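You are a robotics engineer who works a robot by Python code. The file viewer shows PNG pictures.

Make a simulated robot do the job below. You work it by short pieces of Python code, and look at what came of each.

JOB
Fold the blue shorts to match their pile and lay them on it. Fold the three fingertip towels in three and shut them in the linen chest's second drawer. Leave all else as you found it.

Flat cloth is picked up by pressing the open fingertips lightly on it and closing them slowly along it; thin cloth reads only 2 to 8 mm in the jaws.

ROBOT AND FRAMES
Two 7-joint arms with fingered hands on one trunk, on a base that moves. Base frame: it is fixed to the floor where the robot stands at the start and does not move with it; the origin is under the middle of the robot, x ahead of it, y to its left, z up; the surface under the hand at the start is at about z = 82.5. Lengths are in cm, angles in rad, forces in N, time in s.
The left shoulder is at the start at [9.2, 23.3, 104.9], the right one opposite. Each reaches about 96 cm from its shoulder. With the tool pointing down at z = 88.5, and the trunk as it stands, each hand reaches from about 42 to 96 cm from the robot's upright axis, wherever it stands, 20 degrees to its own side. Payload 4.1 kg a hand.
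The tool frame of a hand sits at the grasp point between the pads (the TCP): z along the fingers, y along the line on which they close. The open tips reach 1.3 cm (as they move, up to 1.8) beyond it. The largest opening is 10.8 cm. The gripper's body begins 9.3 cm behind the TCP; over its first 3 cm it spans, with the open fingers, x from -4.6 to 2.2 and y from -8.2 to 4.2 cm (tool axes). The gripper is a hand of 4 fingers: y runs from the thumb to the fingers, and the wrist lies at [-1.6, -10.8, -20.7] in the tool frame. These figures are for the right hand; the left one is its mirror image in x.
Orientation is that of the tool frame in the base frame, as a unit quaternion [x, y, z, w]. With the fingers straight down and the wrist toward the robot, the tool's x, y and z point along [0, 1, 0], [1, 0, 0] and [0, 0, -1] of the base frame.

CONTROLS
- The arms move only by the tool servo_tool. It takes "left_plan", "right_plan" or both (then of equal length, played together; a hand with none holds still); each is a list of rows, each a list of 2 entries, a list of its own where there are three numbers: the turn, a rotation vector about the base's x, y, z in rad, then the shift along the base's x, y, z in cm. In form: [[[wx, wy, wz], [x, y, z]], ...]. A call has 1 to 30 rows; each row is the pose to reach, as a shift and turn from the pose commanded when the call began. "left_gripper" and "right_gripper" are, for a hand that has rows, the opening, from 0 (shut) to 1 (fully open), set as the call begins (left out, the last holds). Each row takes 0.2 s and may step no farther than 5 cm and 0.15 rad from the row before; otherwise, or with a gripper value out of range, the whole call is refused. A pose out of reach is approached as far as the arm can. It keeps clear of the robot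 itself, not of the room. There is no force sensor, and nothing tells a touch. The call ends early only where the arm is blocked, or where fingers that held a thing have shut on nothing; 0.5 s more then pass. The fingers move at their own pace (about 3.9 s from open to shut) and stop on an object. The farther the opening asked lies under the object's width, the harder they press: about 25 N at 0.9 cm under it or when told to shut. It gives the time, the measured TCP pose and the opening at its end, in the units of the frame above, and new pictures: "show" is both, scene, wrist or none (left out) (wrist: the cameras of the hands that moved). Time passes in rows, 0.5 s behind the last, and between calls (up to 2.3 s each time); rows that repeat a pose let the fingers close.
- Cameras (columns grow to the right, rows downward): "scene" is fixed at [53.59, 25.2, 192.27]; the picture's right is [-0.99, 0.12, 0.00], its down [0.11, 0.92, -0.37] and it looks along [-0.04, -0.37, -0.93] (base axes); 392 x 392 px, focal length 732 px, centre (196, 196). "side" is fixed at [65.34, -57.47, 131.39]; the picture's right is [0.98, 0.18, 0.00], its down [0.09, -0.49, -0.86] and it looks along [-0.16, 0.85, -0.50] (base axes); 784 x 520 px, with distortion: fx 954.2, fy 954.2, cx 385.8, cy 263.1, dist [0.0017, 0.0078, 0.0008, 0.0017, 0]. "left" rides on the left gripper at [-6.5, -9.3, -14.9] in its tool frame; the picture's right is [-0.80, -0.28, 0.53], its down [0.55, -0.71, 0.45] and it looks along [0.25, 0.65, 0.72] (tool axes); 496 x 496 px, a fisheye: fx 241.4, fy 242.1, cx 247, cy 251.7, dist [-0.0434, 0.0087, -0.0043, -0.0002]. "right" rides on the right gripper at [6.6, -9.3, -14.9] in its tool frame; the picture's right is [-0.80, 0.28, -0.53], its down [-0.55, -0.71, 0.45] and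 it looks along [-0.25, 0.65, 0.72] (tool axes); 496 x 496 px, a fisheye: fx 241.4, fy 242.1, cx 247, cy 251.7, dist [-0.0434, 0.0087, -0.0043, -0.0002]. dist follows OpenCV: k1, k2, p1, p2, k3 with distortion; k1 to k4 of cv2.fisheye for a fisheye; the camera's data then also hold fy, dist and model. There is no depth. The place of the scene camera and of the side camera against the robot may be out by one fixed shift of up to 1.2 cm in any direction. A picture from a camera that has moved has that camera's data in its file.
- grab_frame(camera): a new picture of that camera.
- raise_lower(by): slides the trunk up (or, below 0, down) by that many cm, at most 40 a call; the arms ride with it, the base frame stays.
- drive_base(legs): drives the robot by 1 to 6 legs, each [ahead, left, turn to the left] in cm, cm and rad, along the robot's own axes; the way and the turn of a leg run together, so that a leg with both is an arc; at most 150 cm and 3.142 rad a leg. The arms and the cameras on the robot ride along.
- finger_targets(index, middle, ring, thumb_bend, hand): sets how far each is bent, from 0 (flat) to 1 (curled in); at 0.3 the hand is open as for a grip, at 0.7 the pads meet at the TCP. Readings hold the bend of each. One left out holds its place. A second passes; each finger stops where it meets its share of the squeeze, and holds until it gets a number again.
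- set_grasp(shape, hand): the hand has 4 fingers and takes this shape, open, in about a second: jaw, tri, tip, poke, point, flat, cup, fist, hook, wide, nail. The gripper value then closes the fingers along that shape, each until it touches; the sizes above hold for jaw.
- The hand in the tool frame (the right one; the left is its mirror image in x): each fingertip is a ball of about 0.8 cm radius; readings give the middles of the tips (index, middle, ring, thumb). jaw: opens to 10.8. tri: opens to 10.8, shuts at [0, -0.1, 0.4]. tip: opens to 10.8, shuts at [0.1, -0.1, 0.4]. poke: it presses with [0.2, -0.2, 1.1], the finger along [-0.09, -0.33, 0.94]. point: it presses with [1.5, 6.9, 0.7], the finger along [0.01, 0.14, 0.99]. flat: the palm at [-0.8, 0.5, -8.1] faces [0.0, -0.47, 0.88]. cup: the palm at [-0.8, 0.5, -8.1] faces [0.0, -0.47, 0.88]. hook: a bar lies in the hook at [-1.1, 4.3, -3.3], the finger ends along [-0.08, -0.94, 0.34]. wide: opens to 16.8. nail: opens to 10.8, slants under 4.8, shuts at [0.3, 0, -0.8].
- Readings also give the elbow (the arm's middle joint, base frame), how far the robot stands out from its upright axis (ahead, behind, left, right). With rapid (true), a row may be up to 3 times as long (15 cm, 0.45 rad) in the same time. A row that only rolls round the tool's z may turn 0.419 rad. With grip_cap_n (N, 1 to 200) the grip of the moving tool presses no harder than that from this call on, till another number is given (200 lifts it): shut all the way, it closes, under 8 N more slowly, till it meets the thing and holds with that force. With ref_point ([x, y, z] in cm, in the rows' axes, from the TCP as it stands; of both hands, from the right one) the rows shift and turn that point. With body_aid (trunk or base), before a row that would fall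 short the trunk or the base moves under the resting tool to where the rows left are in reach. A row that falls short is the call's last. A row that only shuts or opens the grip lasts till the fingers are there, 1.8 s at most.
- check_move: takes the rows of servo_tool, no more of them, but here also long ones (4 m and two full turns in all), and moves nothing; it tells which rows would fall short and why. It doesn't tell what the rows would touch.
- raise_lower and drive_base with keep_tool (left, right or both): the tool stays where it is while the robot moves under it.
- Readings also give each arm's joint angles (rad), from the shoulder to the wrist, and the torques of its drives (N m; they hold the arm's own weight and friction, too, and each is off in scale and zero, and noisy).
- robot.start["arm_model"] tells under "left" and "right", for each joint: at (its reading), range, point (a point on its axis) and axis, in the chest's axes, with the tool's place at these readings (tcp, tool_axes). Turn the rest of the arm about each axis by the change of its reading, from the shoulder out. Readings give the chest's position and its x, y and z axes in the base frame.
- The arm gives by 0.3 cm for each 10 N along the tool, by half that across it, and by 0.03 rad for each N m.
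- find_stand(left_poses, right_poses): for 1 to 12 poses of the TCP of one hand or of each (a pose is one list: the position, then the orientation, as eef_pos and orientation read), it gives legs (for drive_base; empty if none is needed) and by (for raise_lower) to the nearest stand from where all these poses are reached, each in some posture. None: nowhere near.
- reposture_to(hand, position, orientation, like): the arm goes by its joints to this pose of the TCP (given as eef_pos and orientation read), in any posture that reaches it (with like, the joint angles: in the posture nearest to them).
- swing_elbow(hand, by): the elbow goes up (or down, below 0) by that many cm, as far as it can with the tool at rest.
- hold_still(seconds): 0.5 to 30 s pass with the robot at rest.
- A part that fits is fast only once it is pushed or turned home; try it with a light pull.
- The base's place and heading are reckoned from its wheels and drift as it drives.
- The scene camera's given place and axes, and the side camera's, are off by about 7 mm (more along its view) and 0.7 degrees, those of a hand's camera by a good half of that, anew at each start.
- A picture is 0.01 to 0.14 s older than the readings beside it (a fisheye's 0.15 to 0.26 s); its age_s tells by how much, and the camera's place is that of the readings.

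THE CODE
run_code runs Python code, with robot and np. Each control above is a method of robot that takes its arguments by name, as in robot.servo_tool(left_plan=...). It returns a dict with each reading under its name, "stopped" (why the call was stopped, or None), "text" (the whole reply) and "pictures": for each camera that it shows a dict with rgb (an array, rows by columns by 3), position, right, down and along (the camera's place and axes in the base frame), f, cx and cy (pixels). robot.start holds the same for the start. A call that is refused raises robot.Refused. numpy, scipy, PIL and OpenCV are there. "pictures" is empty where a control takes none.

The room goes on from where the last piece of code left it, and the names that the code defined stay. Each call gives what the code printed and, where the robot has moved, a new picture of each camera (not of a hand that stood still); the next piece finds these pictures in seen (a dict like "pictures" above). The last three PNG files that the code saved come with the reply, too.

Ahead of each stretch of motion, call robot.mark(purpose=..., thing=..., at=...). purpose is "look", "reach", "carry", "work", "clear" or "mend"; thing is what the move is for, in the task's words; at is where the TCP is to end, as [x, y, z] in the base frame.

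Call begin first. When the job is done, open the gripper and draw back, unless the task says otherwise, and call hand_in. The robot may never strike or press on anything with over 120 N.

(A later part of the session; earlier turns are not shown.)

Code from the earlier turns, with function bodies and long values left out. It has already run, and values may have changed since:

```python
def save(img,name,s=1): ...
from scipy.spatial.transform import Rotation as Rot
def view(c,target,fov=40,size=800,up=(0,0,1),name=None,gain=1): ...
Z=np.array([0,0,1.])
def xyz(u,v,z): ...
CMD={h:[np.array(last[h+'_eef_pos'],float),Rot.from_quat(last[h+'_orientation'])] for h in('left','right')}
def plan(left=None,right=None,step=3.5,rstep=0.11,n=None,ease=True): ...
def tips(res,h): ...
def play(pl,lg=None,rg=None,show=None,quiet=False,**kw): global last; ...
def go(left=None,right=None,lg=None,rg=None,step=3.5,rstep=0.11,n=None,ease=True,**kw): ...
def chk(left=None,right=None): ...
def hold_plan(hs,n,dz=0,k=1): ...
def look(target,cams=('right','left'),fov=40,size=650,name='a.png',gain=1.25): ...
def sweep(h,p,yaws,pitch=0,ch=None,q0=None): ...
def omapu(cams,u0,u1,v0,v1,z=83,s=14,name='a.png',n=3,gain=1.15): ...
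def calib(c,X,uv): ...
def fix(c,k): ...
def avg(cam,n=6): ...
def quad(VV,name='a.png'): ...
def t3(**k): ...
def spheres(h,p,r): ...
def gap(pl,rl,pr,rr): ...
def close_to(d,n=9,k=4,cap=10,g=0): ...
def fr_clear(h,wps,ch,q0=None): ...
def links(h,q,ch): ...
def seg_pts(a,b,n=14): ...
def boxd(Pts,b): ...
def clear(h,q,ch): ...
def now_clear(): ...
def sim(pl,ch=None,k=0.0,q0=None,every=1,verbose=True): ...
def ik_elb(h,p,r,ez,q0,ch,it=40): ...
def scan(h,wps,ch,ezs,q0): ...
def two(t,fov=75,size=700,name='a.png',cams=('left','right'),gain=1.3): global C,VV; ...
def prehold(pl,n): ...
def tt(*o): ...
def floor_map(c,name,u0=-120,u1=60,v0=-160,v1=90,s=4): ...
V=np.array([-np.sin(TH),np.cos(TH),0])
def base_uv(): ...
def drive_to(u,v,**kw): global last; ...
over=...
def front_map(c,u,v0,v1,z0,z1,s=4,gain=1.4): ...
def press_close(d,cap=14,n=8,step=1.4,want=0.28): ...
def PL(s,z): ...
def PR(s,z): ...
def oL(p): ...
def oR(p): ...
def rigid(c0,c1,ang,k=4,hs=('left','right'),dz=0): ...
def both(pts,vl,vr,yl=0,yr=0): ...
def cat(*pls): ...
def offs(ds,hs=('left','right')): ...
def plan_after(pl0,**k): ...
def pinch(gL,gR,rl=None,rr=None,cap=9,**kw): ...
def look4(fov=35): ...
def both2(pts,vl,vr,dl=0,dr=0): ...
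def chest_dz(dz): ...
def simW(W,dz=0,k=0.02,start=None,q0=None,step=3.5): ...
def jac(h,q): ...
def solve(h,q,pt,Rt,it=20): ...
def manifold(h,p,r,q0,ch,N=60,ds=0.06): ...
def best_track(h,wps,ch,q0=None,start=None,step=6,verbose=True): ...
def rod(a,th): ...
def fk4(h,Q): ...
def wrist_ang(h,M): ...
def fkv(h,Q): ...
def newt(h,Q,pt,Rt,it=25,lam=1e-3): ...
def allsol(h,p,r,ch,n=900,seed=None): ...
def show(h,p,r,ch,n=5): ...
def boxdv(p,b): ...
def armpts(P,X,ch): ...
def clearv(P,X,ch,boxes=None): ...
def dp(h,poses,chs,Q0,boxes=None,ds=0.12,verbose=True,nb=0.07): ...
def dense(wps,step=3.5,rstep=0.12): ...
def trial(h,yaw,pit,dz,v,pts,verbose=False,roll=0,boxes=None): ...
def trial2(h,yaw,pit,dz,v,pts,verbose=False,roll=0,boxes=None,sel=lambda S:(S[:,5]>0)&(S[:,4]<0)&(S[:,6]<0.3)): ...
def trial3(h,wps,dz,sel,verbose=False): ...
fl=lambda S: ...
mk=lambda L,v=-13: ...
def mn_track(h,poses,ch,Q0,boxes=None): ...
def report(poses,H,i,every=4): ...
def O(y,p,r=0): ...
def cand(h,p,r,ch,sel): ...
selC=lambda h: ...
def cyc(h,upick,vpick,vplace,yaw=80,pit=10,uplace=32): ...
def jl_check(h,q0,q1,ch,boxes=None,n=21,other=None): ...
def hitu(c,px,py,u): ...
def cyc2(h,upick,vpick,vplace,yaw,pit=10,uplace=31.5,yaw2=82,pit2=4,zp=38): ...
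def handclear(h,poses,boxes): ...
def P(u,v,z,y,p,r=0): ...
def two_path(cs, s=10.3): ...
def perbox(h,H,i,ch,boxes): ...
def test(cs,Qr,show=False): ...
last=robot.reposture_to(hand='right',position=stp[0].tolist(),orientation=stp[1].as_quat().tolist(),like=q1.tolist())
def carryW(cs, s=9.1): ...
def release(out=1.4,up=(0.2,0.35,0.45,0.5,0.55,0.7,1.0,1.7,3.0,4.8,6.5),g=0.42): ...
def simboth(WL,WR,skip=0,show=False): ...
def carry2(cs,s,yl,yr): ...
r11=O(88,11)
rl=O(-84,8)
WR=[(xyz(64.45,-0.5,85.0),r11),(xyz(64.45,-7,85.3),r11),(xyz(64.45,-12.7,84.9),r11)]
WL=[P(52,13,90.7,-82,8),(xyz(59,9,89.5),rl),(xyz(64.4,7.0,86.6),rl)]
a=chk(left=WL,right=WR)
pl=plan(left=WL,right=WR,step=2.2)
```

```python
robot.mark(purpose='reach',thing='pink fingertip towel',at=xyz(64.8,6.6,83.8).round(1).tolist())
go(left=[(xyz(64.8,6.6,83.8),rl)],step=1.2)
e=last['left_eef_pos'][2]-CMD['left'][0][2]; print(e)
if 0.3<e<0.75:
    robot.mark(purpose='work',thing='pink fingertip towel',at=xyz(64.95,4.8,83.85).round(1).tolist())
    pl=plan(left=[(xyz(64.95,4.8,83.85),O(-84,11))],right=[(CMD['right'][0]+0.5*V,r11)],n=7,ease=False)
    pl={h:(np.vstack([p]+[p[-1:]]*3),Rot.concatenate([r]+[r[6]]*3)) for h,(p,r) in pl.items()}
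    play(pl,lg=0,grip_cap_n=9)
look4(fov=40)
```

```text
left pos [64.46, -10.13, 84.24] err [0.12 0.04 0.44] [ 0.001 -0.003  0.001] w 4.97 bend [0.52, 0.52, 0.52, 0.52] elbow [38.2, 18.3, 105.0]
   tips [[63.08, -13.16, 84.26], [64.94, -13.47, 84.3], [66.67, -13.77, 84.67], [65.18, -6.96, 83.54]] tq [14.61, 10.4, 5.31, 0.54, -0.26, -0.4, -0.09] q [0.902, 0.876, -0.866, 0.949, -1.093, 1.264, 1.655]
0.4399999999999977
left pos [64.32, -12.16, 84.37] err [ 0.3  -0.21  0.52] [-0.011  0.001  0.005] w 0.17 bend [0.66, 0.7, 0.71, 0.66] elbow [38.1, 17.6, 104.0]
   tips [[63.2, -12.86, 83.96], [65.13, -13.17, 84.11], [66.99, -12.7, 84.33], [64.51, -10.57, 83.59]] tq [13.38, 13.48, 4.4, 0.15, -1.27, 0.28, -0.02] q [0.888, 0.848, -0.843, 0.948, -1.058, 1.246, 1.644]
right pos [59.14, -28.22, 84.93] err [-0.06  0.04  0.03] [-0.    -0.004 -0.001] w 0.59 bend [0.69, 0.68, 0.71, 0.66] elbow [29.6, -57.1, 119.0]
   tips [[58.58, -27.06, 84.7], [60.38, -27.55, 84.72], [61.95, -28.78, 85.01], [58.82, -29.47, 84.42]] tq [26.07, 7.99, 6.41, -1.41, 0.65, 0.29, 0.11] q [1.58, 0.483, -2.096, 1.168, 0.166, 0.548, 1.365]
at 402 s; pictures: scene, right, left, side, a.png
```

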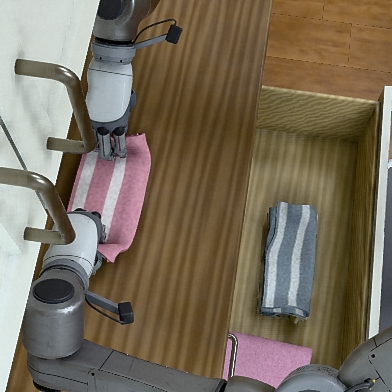

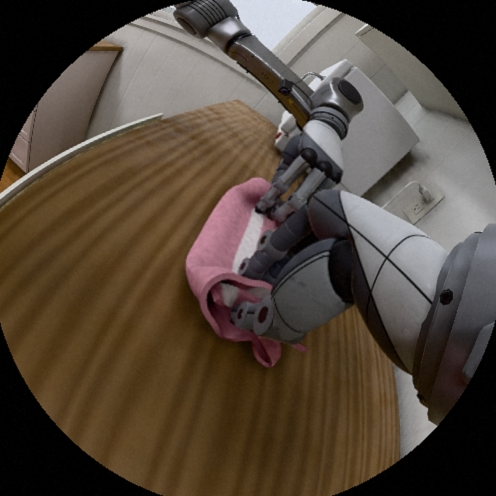

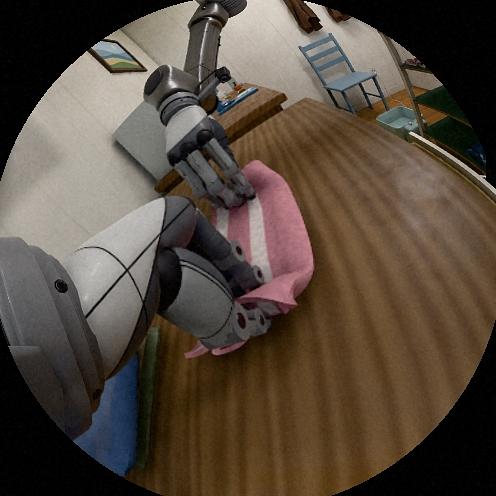

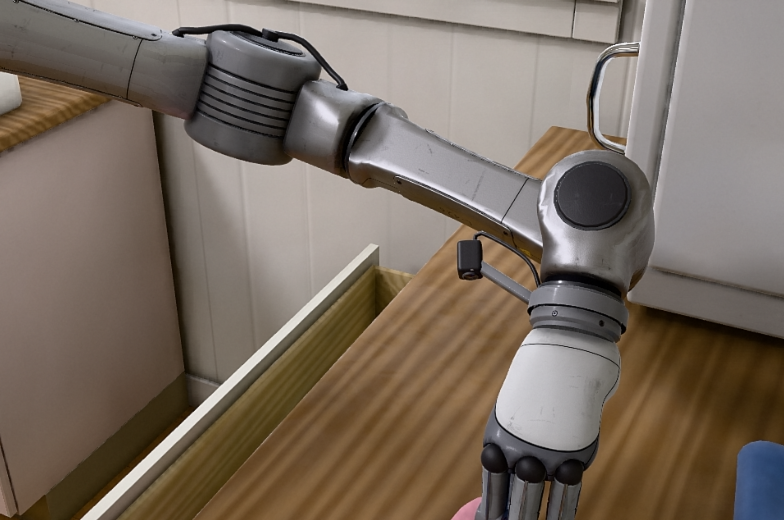

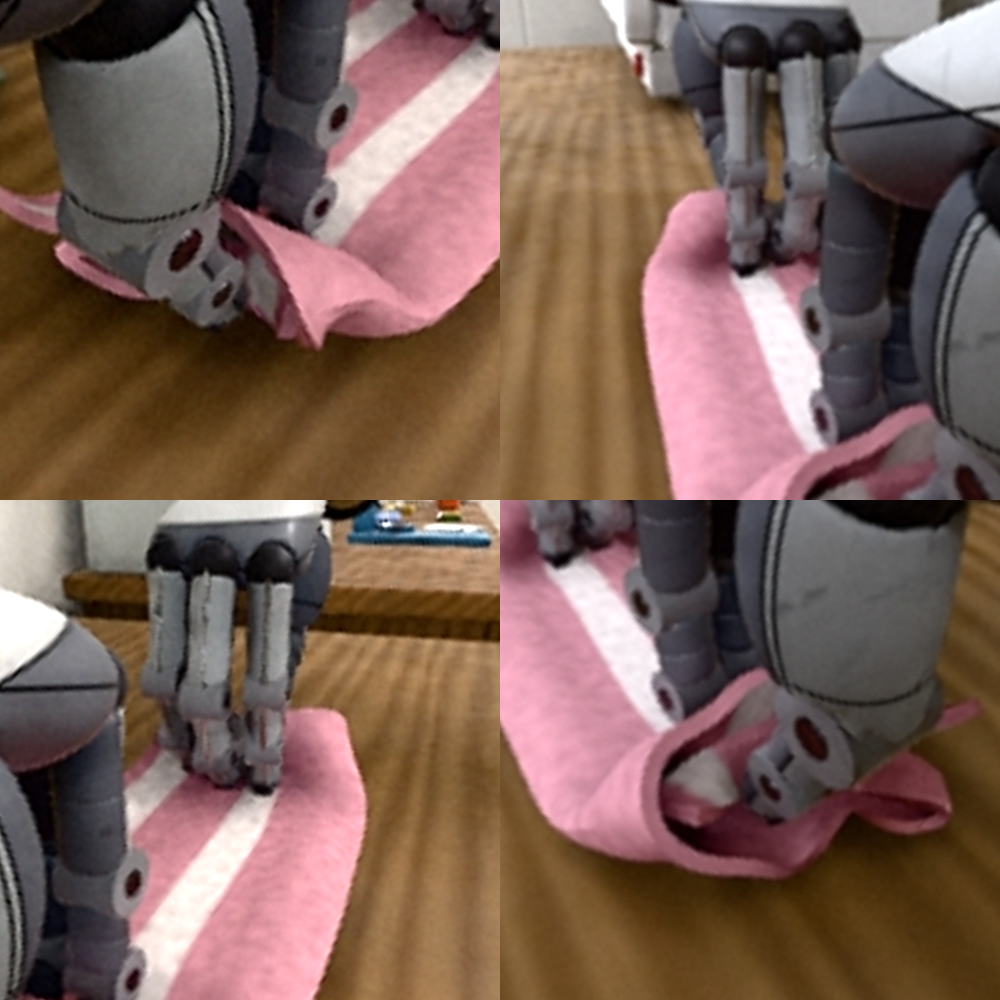

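```python
L1=[P(64.7,4.9,86.8,-84,11),P(59,7.5,89.8,-83,10),P(51,10.5,90.7,-83,9)]
R1=[P(64.3,-12.3,87.0,88,11),P(58.8,-9.8,89.8,88,10),P(51,-6.9,90.7,87,9)]
L2,R2=carry2([(40,3,90.5,9),(34.5,3,87.5,8),(32,2,78,6),(30.8,-4,61,3),(30.6,-10.5,51,0),(30.6,-11.2,45.5,-1)],8.7,-83,87)
simboth(L1+L2,R1+R2,4); a=chk(left=L1+L2,right=R1+R2); assert 'short' not in a['text']
robot.mark(purpose='carry',thing='pink fingertip towel',at=L1[-1][0].round(1).tolist())
go(left=L1,right=R1,step=2.4)
c=(CMD['left'][0]+CMD['right'][0])/2
look({'left':c,'right':c},fov=60,size=750)
```

```text
left m [0.5] {'counter': (5.2, 19), 'thandle': (3.1, 24)} n 28 hand 3.4 [ 0.18  0.69 -1.03  1.26 -1.56  0.55  1.65] [12. 26. 86.]
right m [0.37] {'counter': (3.0, 23), 'table': (5.2, 24), 'dside': (5.4, 27)} n 28 hand 4.3 [ 0.76  0.42 -2.05  1.28 -0.51 -0.09  1.37] [ 30. -54.  90.]
every row is in reach
left fingertips at the last pose, as now bent (base frame): [[27.9, -10.9, 44.9], [29.9, -11.2, 45.1], [31.6, -10.8, 45.4], [29.2, -8.5, 45.1]]
right fingertips at the last pose, as now bent (base frame): [[23.9, -25.9, 45.1], [25.8, -26.4, 45.1], [27.3, -27.6, 45.5], [24.1, -28.3, 45.2]]
left pos [52.06, -2.85, 90.68] err [ 0.07  0.03 -0.02] [-0.005  0.006  0.005] w 0.0 bend [0.66, 0.7, 0.71, 0.69] elbow [29.1, 31.5, 108.6]
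   tips [[51.15, -3.39, 90.19], [52.96, -3.67, 90.28], [54.67, -3.34, 90.59], [52.29, -1.36, 89.96]] tq [13.85, 16.95, 10.16, 0.57, 2.01, -0.09, 0.1] q [0.614, 1.25, -0.684, 1.567, -1.021, 1.161, 1.866]
right pos [47.55, -19.62, 90.7] err [ 0.    0.08 -0.  ] [ 0.001 -0.002  0.002] w 0.56 bend [0.69, 0.68, 0.71, 0.67] elbow [28.4, -57.7, 127.2]
   tips [[47.01, -18.46, 90.44], [48.79, -18.98, 90.45], [50.35, -20.21, 90.76], [47.2, -20.88, 90.24]] tq [22.88, 9.18, 7.33, -0.7, 0.2, 0.16, 0.14] q [1.772, 0.569, -2.07, 1.726, 0.098, 0.136, 1.552]
at 405 s; pictures: scene, right, left, side, a.png
```

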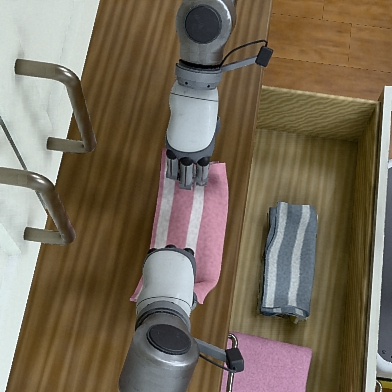

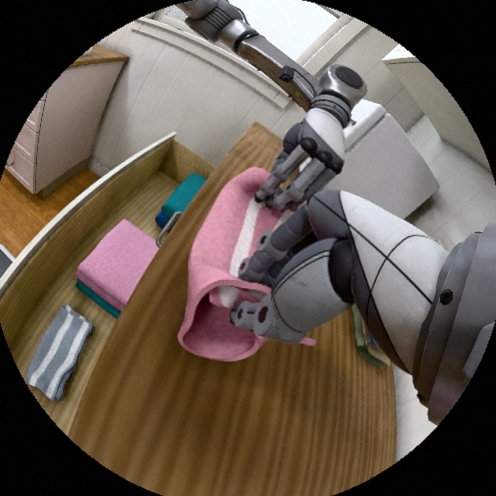

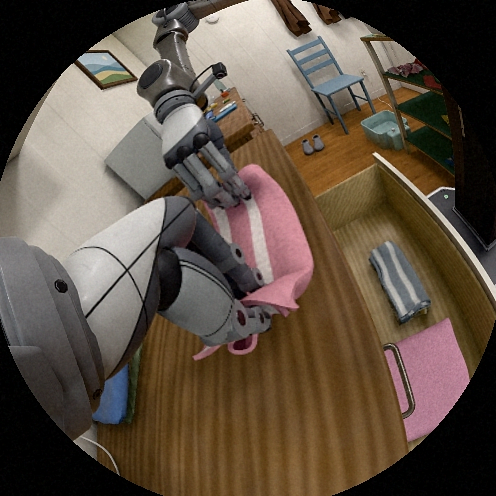

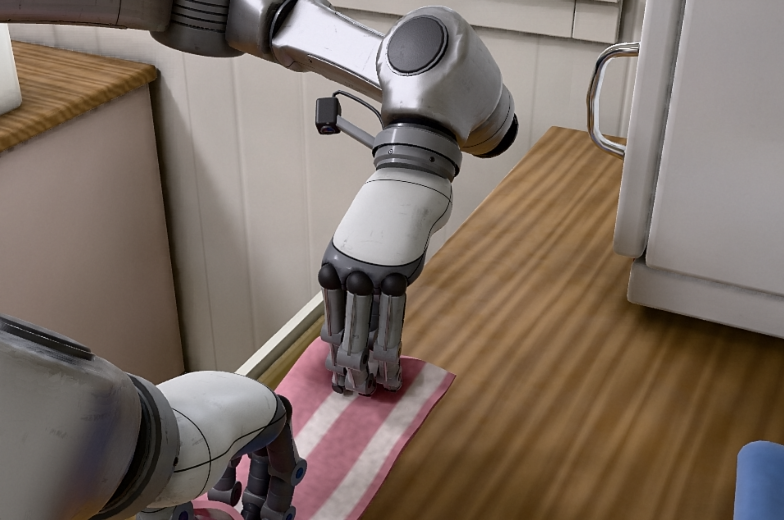

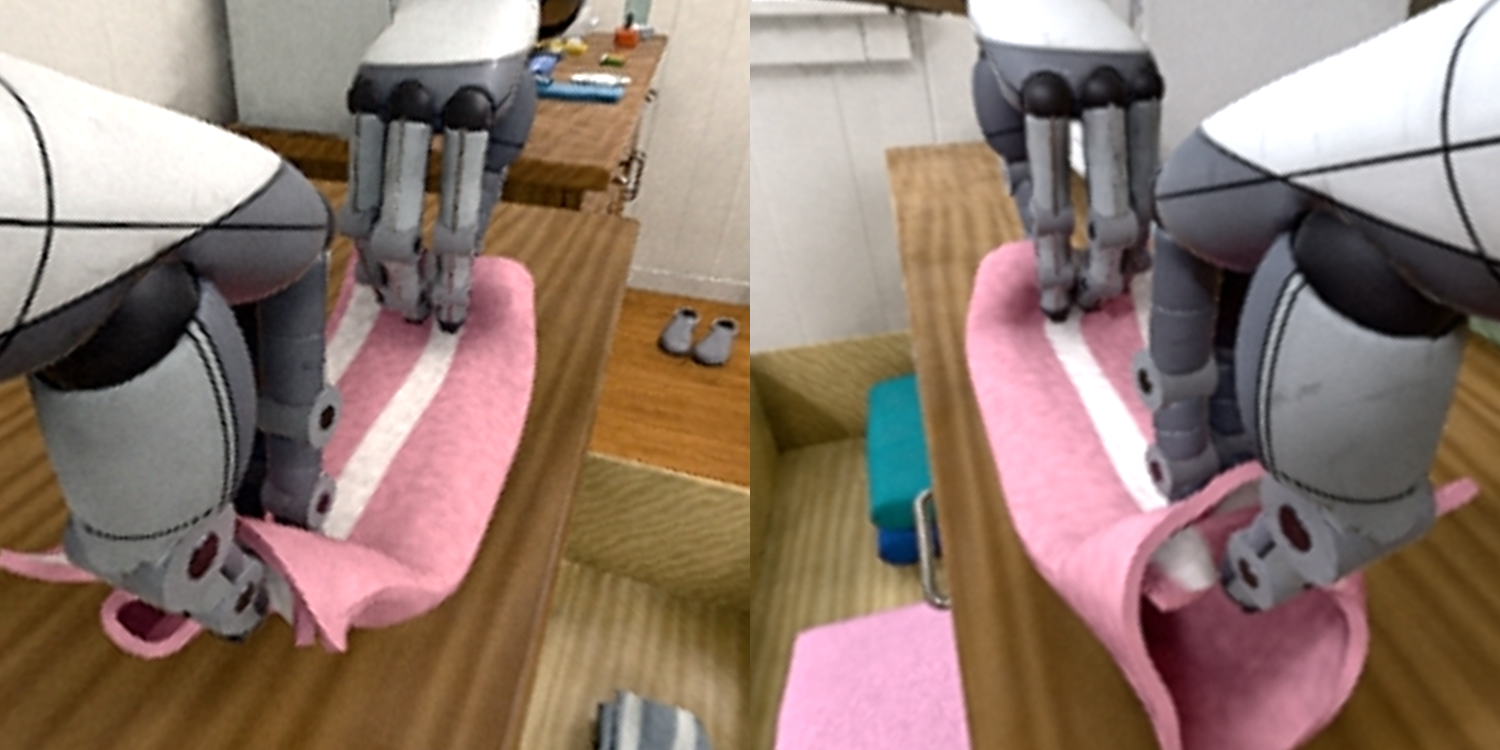

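```python
L2,R2=carry2([(40,3,91,9),(34.2,3,88,8),(31.8,2,78,6),(30.8,-4,62,3),(30.7,-10.5,53,0),(30.7,-11.5,48.5,-1)],8.7,-83,87)
simboth(L2,R2,2)
robot.mark(purpose='carry',thing='pink fingertip towel',at=L2[-1][0].round(1).tolist())
pl=plan(left=L2,right=R2,step=3.1); print(len(pl['left'][0])); play(pl)
c=(CMD['left'][0]+CMD['right'][0])/2
look({'left':c-3*Z+4*V,'right':c-3*Z-5*V},fov=65,size=750,gain=1.8)
```

```text
left m [0.49] {'counter': (4.8, 18), 'thandle': (2.6, 18)} n 21 hand 3.5 [ 0.19  0.74 -1.03  1.38 -1.65  0.58  1.79] [12. 28. 88.]
right m [0.36] {'counter': (3.0, 16), 'table': (5.2, 18)} n 21 hand 6.2 [ 0.84  0.46 -2.11  1.41 -0.48 -0.15  1.41] [ 32. -55.  93.]
23
left pos [28.87, -10.64, 48.5] err [-0.1  -0.09 -0.  ] [-0.007  0.008  0.   ] w 0.0 bend [0.67, 0.7, 0.71, 0.69] elbow [18.3, 23.8, 87.6]
   tips [[27.97, -11.09, 47.91], [29.77, -11.38, 47.99], [31.48, -11.13, 48.38], [29.13, -9.05, 48.05]] tq [7.76, 10.77, 5.36, 2.74, 0.79, -0.08, 0.11] q [0.183, 0.744, -1.018, 1.381, -1.641, 0.581, 1.782]
right pos [24.36, -27.36, 48.58] err [-0.16  0.01  0.08] [ 0.003 -0.003 -0.001] w 0.1 bend [0.68, 0.68, 0.71, 0.68] elbow [16.8, -61.2, 93.0]
   tips [[23.8, -26.2, 48.09], [25.57, -26.68, 48.0], [27.09, -27.91, 48.5], [23.95, -28.59, 48.14]] tq [14.99, 6.29, 3.21, 5.11, -0.36, 0.01, 0.15] q [0.841, 0.463, -2.108, 1.429, -0.478, -0.169, 1.396]
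at 411 s; pictures: scene, right, left, side, a.png
```

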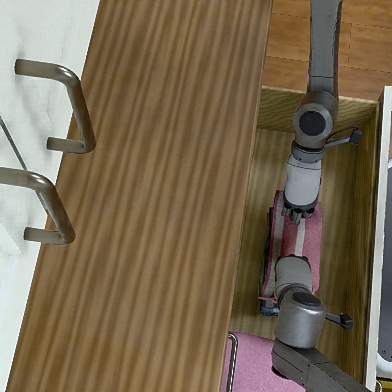

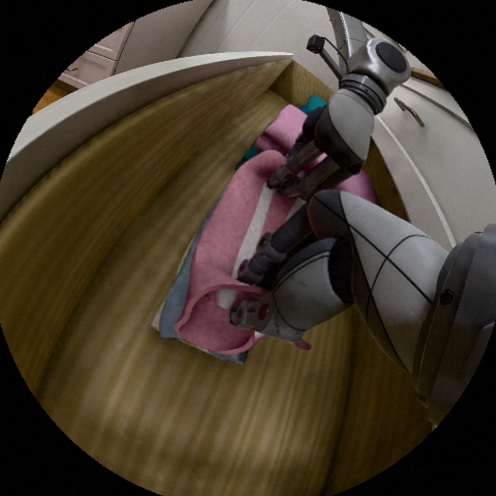

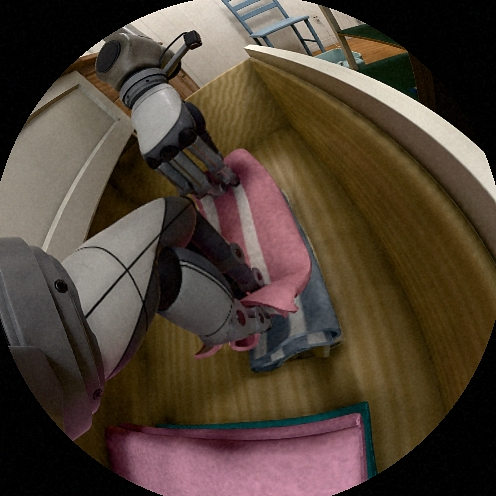

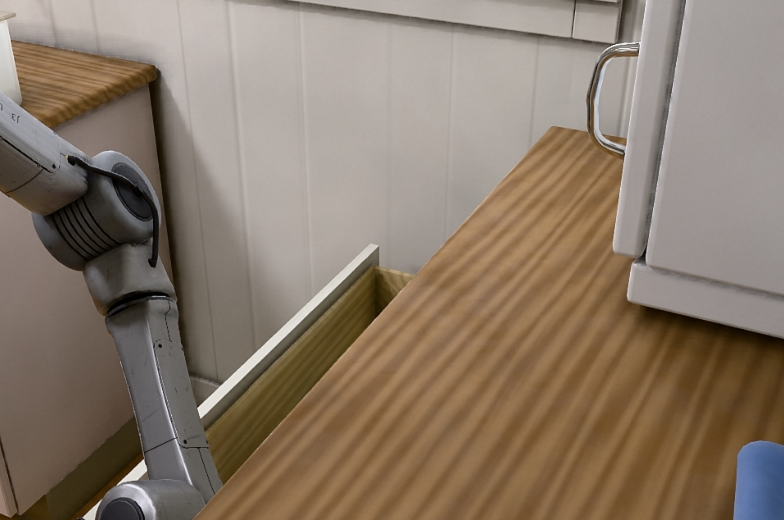

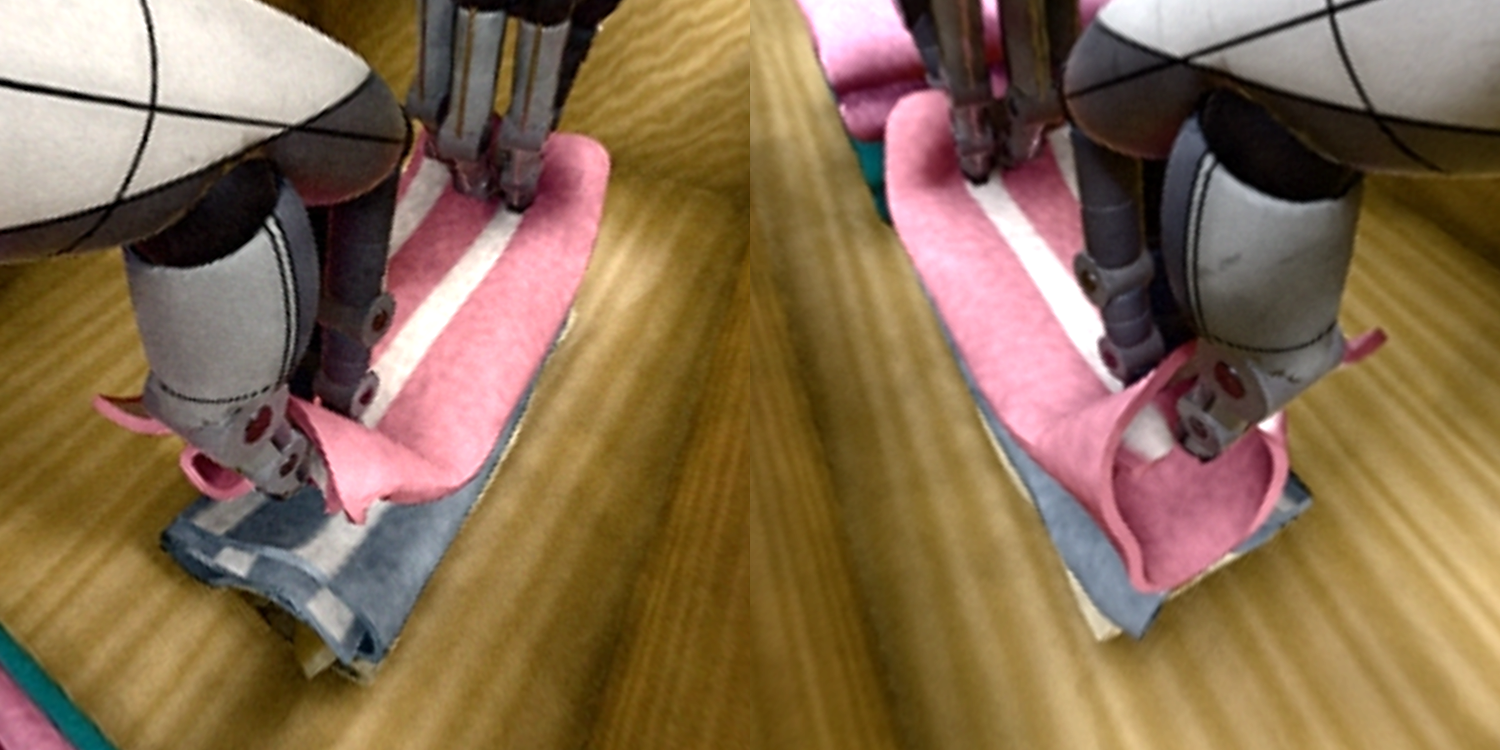

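```python
L3,R3=carry2([(30.7,-11.1,45.3,-1),(30.7,-10.9,42.5,-1)],8.8,-83,87)
simboth(L3,R3)
robot.mark(purpose='carry',thing='pink fingertip towel',at=L3[-1][0].round(1).tolist())
go(left=L3,right=R3,step=1.2)
c=(CMD['left'][0]+CMD['right'][0])/2
look({'left':c+4*V,'right':c-5*V},fov=55,size=750,gain=1.8)
```

```text
left m [1.02] {'counter': (5.3, 0), 'pile': (5.1, 2), 'thandle': (3.2, 0)} n 3 hand 3.1 [ 0.15  0.62 -0.98  1.12 -1.5   0.57  1.49] [11. 24. 85.]
right m [0.46] {'counter': (4.7, 0), 'dside': (3.8, 2)} n 3 hand 3.6 [ 0.67  0.38 -1.97  1.14 -0.53 -0.01  1.3 ] [ 27. -53.  88.]
left pos [29.03, -9.97, 42.66] err [-0.12 -0.1   0.16] [-0.005  0.002  0.002] w 0.0 bend [0.67, 0.7, 0.71, 0.69] elbow [16.2, 20.5, 84.7]
   tips [[28.13, -10.42, 42.06], [29.94, -10.71, 42.15], [31.64, -10.45, 42.56], [29.29, -8.37, 42.21]] tq [6.72, 11.63, 4.95, 1.45, -0.05, -0.13, -0.02] q [0.145, 0.621, -0.977, 1.14, -1.504, 0.572, 1.494]
right pos [24.52, -26.88, 42.67] err [-0.13  0.01  0.17] [ 0.002 -0.005 -0.001] w 0.07 bend [0.68, 0.68, 0.71, 0.69] elbow [12.5, -58.3, 87.7]
   tips [[23.96, -25.72, 42.17], [25.66, -26.34, 42.15], [27.23, -27.69, 42.57], [24.12, -28.11, 42.23]] tq [11.47, 6.57, 2.26, 3.8, -0.27, -0.17, 0.01] q [0.667, 0.384, -1.972, 1.164, -0.515, -0.028, 1.285]
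at 412 s; pictures: scene, right, left, side, a.png
```

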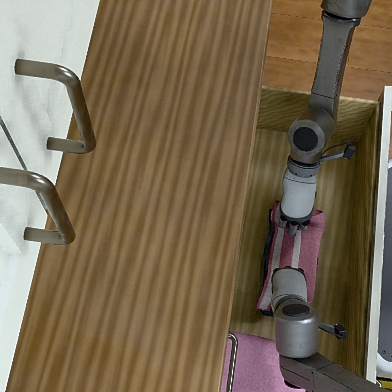

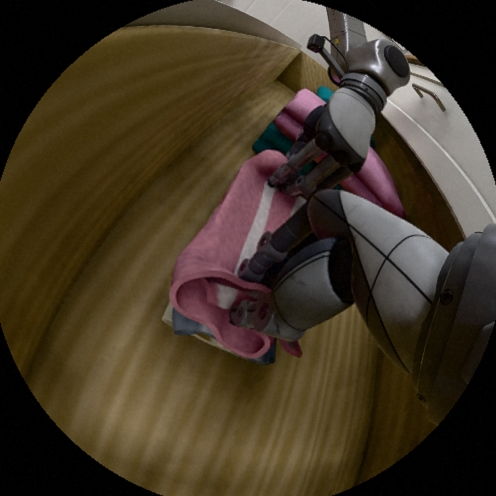

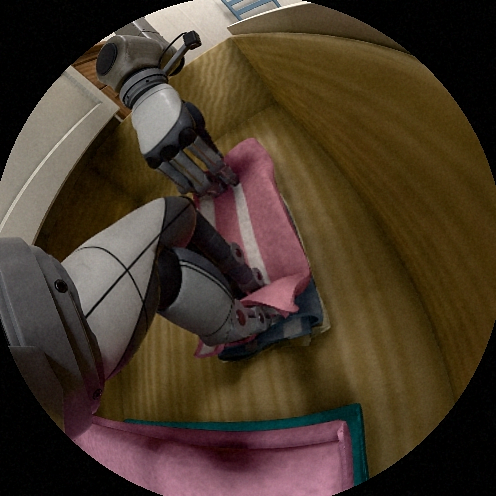

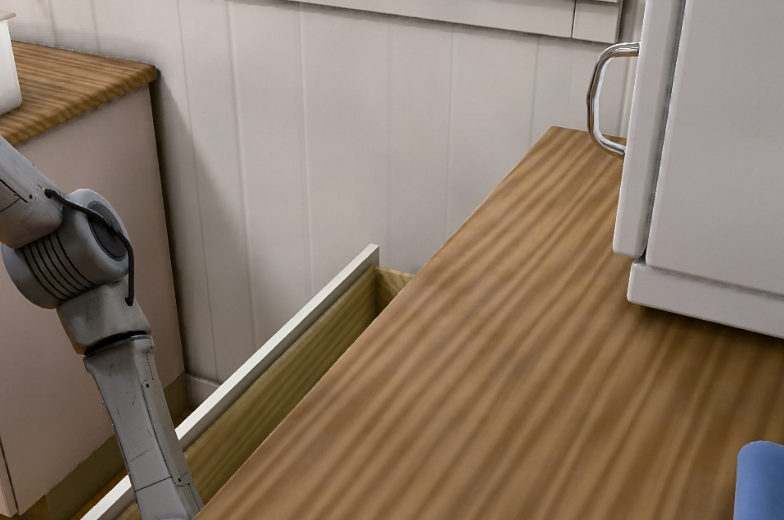

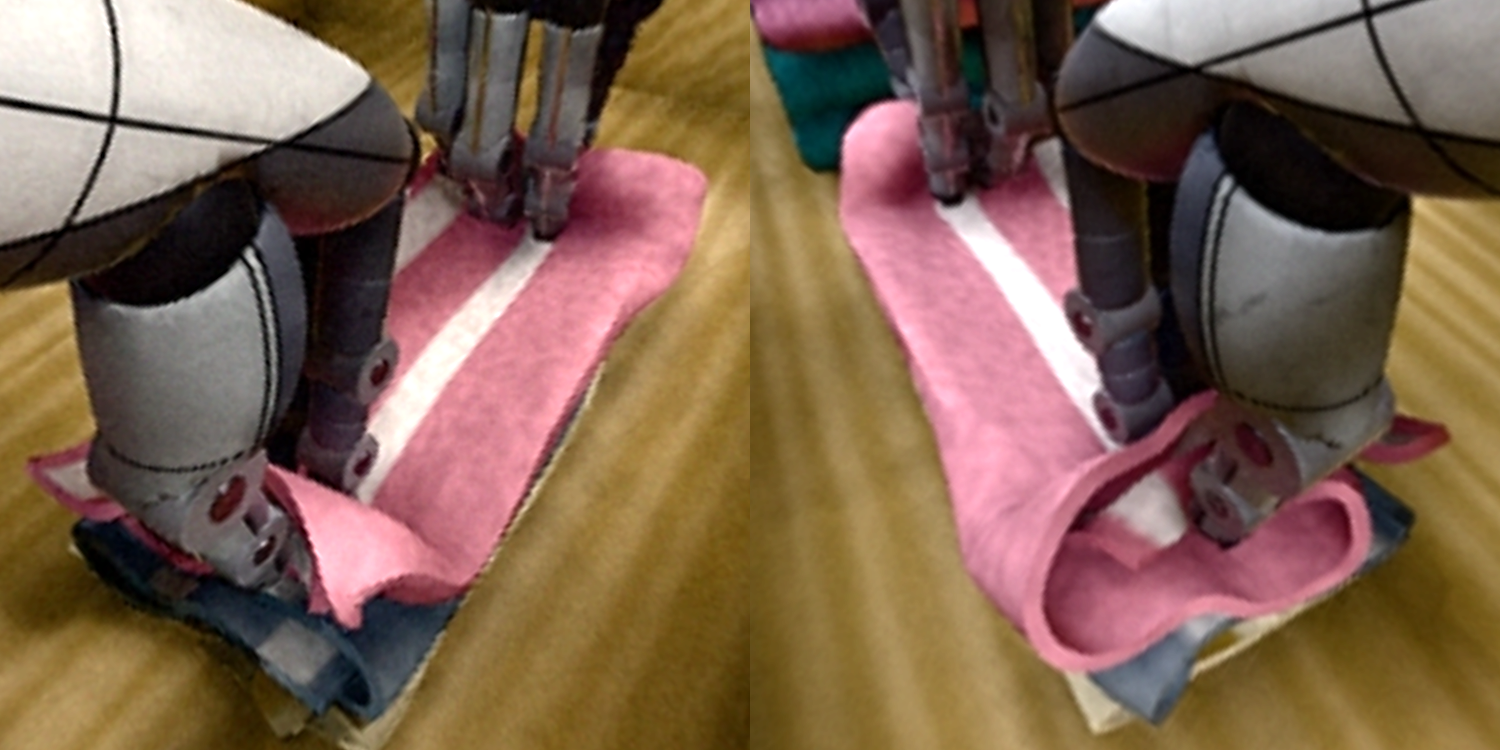

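```python
omapu(['scene','left','right'],20,42,-28,6,z=42,s=17,name='b.png',gain=1.7)
cR=avg('right',5); VV={'right':view(cR,xyz(31,-22,42),42,900,gain=1.8)}; save(VV['right']['rgb'],'a.png')
```

```text
at 412 s; pictures: b.png, a.png
```

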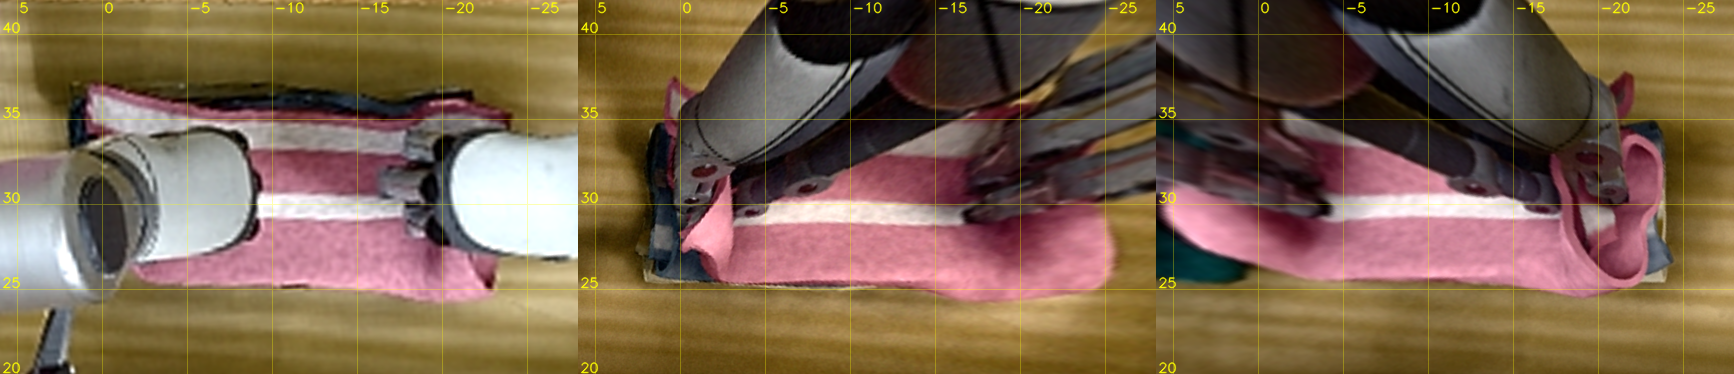

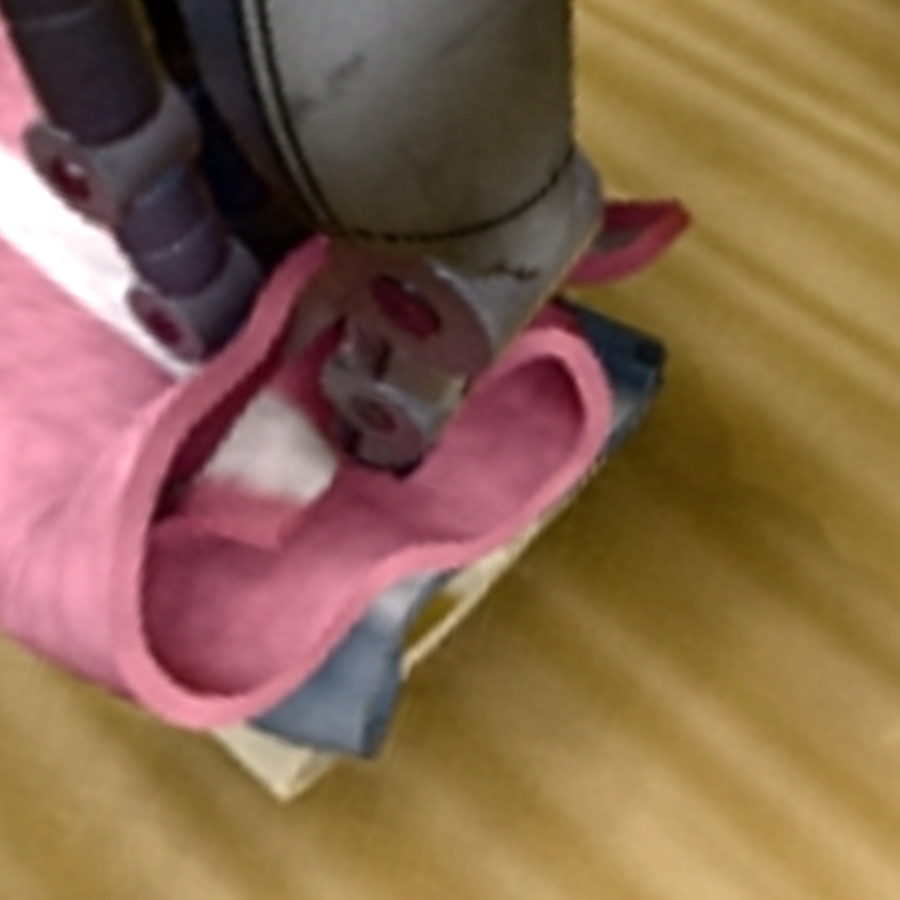

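```python
pl=release(out=1.8,up=(0.25,0.45,0.6,0.7,0.8,0.9,1.2,1.9,3.1,4.9,6.6))
robot.mark(purpose='clear',thing='pink fingertip towel',at=pl['left'][0][-1].round(1).tolist())
play(pl,lg=0.46,rg=0.46)
look({'left':xyz(30.8,-5,42),'right':xyz(30.8,-18,42)},fov=58,size=750,gain=1.8)
omapu(['scene','left','right'],20,42,-28,6,z=42,s=17,name='b.png',gain=1.7)
```

```text
left pos [29.63, -8.17, 49.07] err [ 0.03 -0.04 -0.03] [-0.001 -0.001  0.   ] w 4.93 bend [0.51, 0.51, 0.52, 0.52] elbow [18.0, 25.4, 88.7]
   tips [[28.43, -11.3, 48.55], [30.07, -11.6, 48.63], [31.96, -11.76, 49.0], [30.42, -5.03, 48.82]] tq [7.91, 10.08, 5.89, 3.11, 1.29, 0.06, 0.11] q [0.168, 0.791, -1.004, 1.396, -1.593, 0.586, 1.731]
right pos [24.1, -28.62, 49.18] err [-0.09  0.01  0.08] [ 0.001 -0.003 -0.001] w 4.9 bend [0.52, 0.52, 0.52, 0.52] elbow [16.4, -62.4, 93.5]
   tips [[24.2, -25.3, 48.73], [25.98, -25.85, 48.66], [27.7, -26.34, 49.11], [23.38, -31.86, 48.87]] tq [15.0, 5.12, 4.4, 5.82, -0.49, 0.32, 0.14] q [0.843, 0.499, -2.103, 1.468, -0.459, -0.175, 1.356]
at 416 s; pictures: scene, right, left, side, a.png, b.png
```

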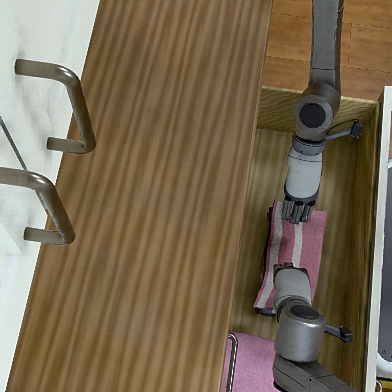

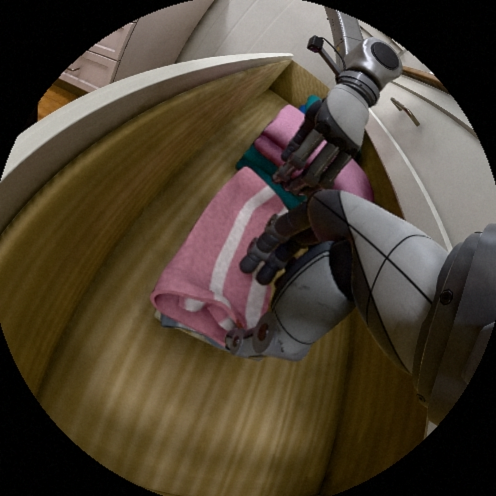

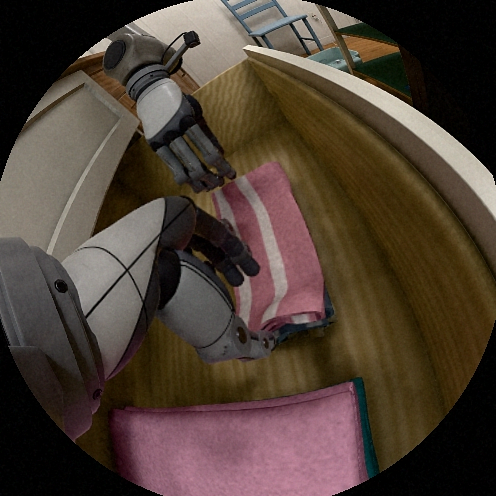

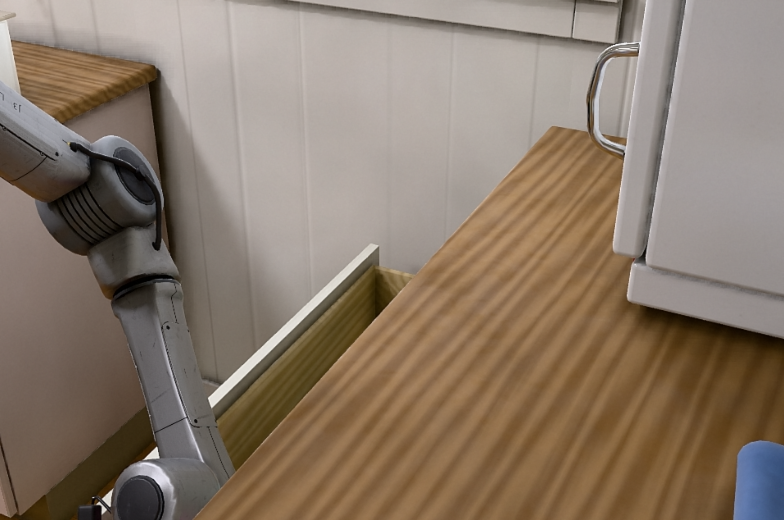

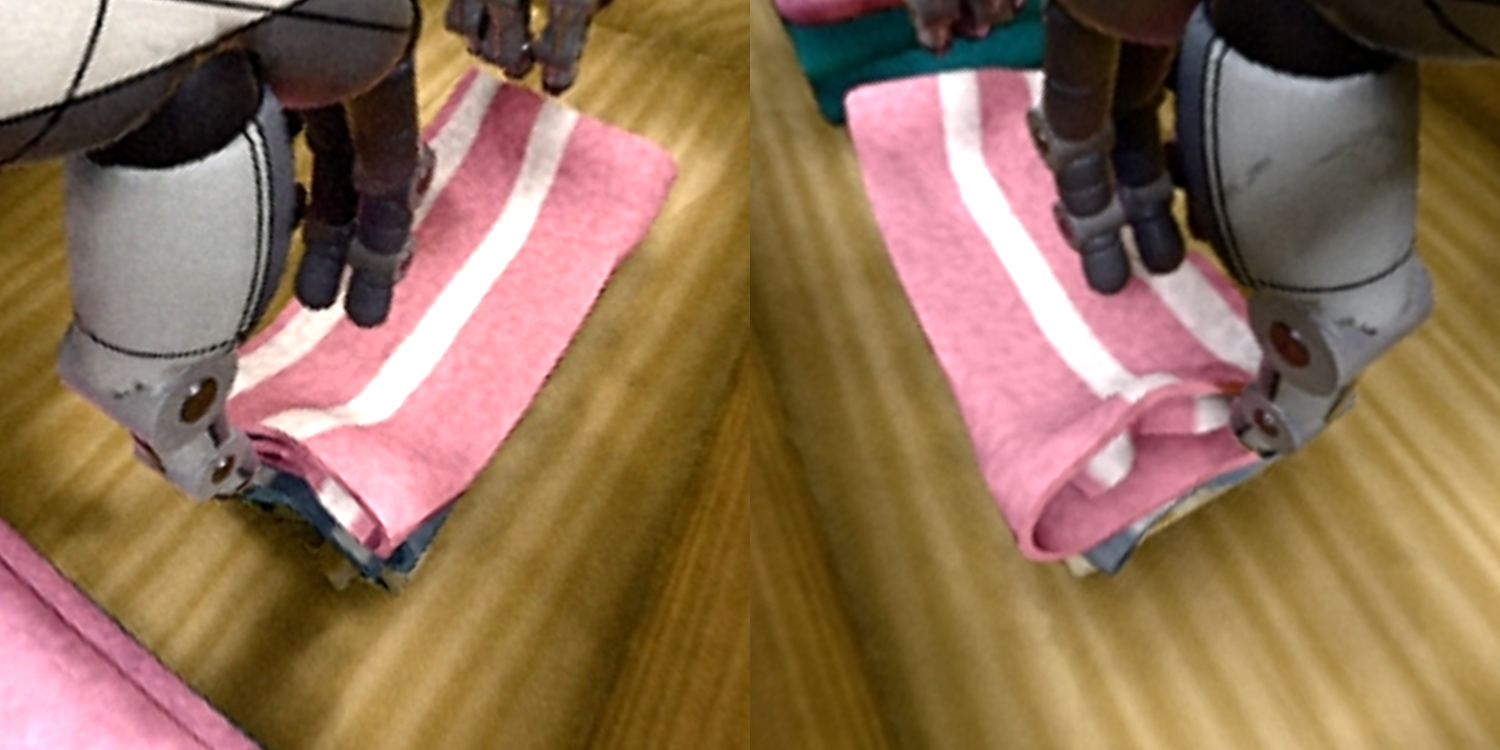

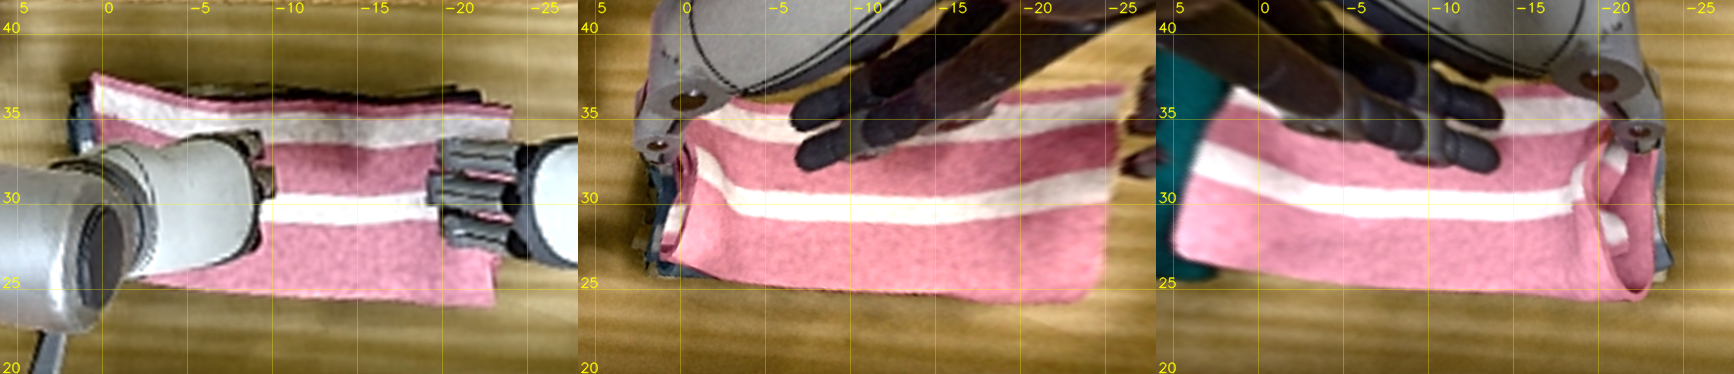

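```python
cL=avg('left',6); cR=avg('right',6)
VV={'left':view(cL,xyz(30.5,-0.5,43),40,700,gain=1.9),'right':view(cR,xyz(30.5,-0.5,43),22,700,gain=1.9),'left2':view(cL,xyz(30.5,-21.5,43),22,700,gain=1.9),'right2':view(cR,xyz(30.5,-21.5,43),40,700,gain=1.9)}
save(np.vstack([np.hstack([VV['left']['rgb'],VV['right']['rgb']]),np.hstack([VV['left2']['rgb'],VV['right2']['rgb']])]),'a.png')
```

```text
at 416 s; pictures: a.png
```

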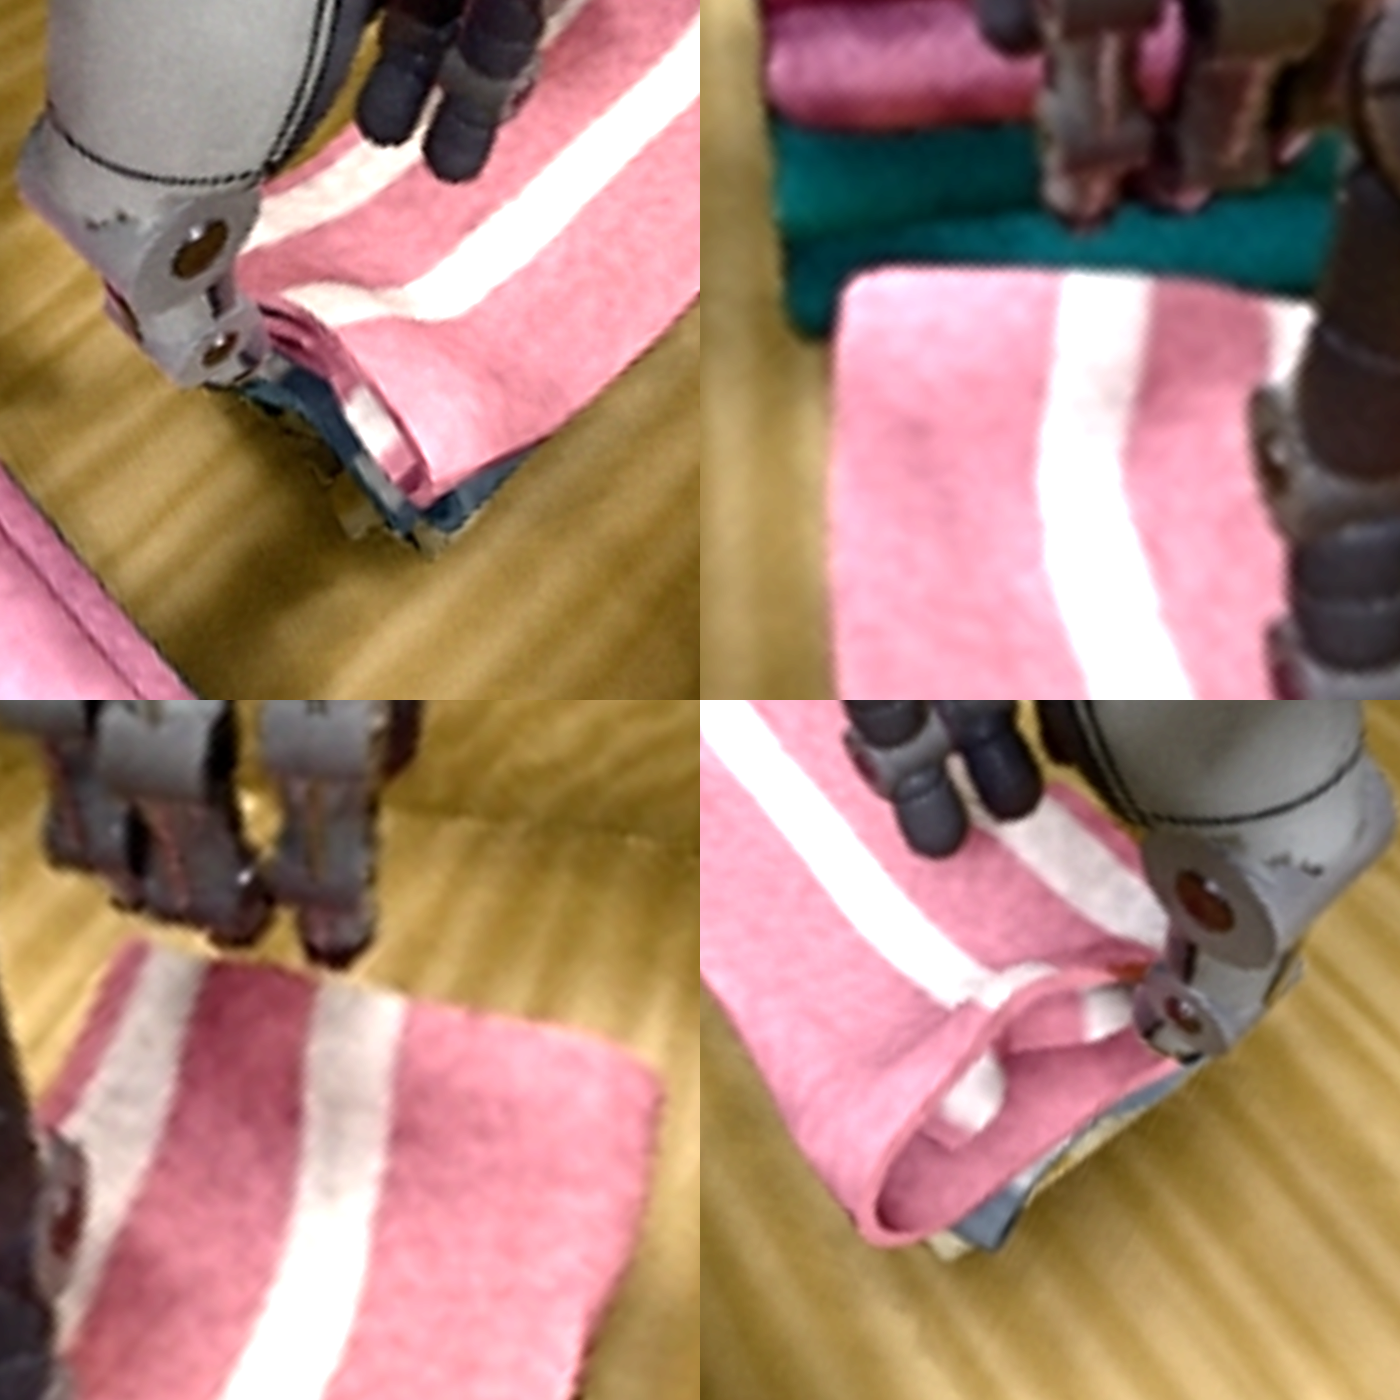

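```python
print('L end stripe front',t3(left=(325,325),right=(1060-700,272)))
print('L end stripe rear',t3(left=(280,293),right=(1150-700,276)))
print('L front corner',t3(left=(430,490),right=(845-700,285)))
print('R end stripe front',t3(left2=(405,995-700),right2=(1000-700,1003-700)))
print('R end stripe rear',t3(left2=(320,980-700),right2=(1055-700,970-700)))
print('R front corner',t3(left2=(660,1085-700),right2=(868-700,1215-700)))
cS=avg('scene',4)
for z in (41,42,43): omapu([cS,cL,cR],24,38,-18,-4,z=z,s=25,name='m%d.png'%z,gain=1.7)
```

```text
L end stripe front (array([30.8,  0. , 44.6]), array([0., 0.]))
L end stripe rear (array([32.6, -0.1, 44.2]), array([0.16, 0.16]))
L front corner (array([26.5,  1.3, 44. ]), array([0.02, 0.02]))
R end stripe front (array([ 29.4, -20.7,  45.1]), array([0.23, 0.23]))
R end stripe rear (array([ 31.1, -20.8,  45.1]), array([0.14, 0.14]))
R front corner (array([ 24.4, -22.2,  42.8]), array([0.2, 0.2]))
at 416 s; pictures: m41.png, m42.png, m43.png
```

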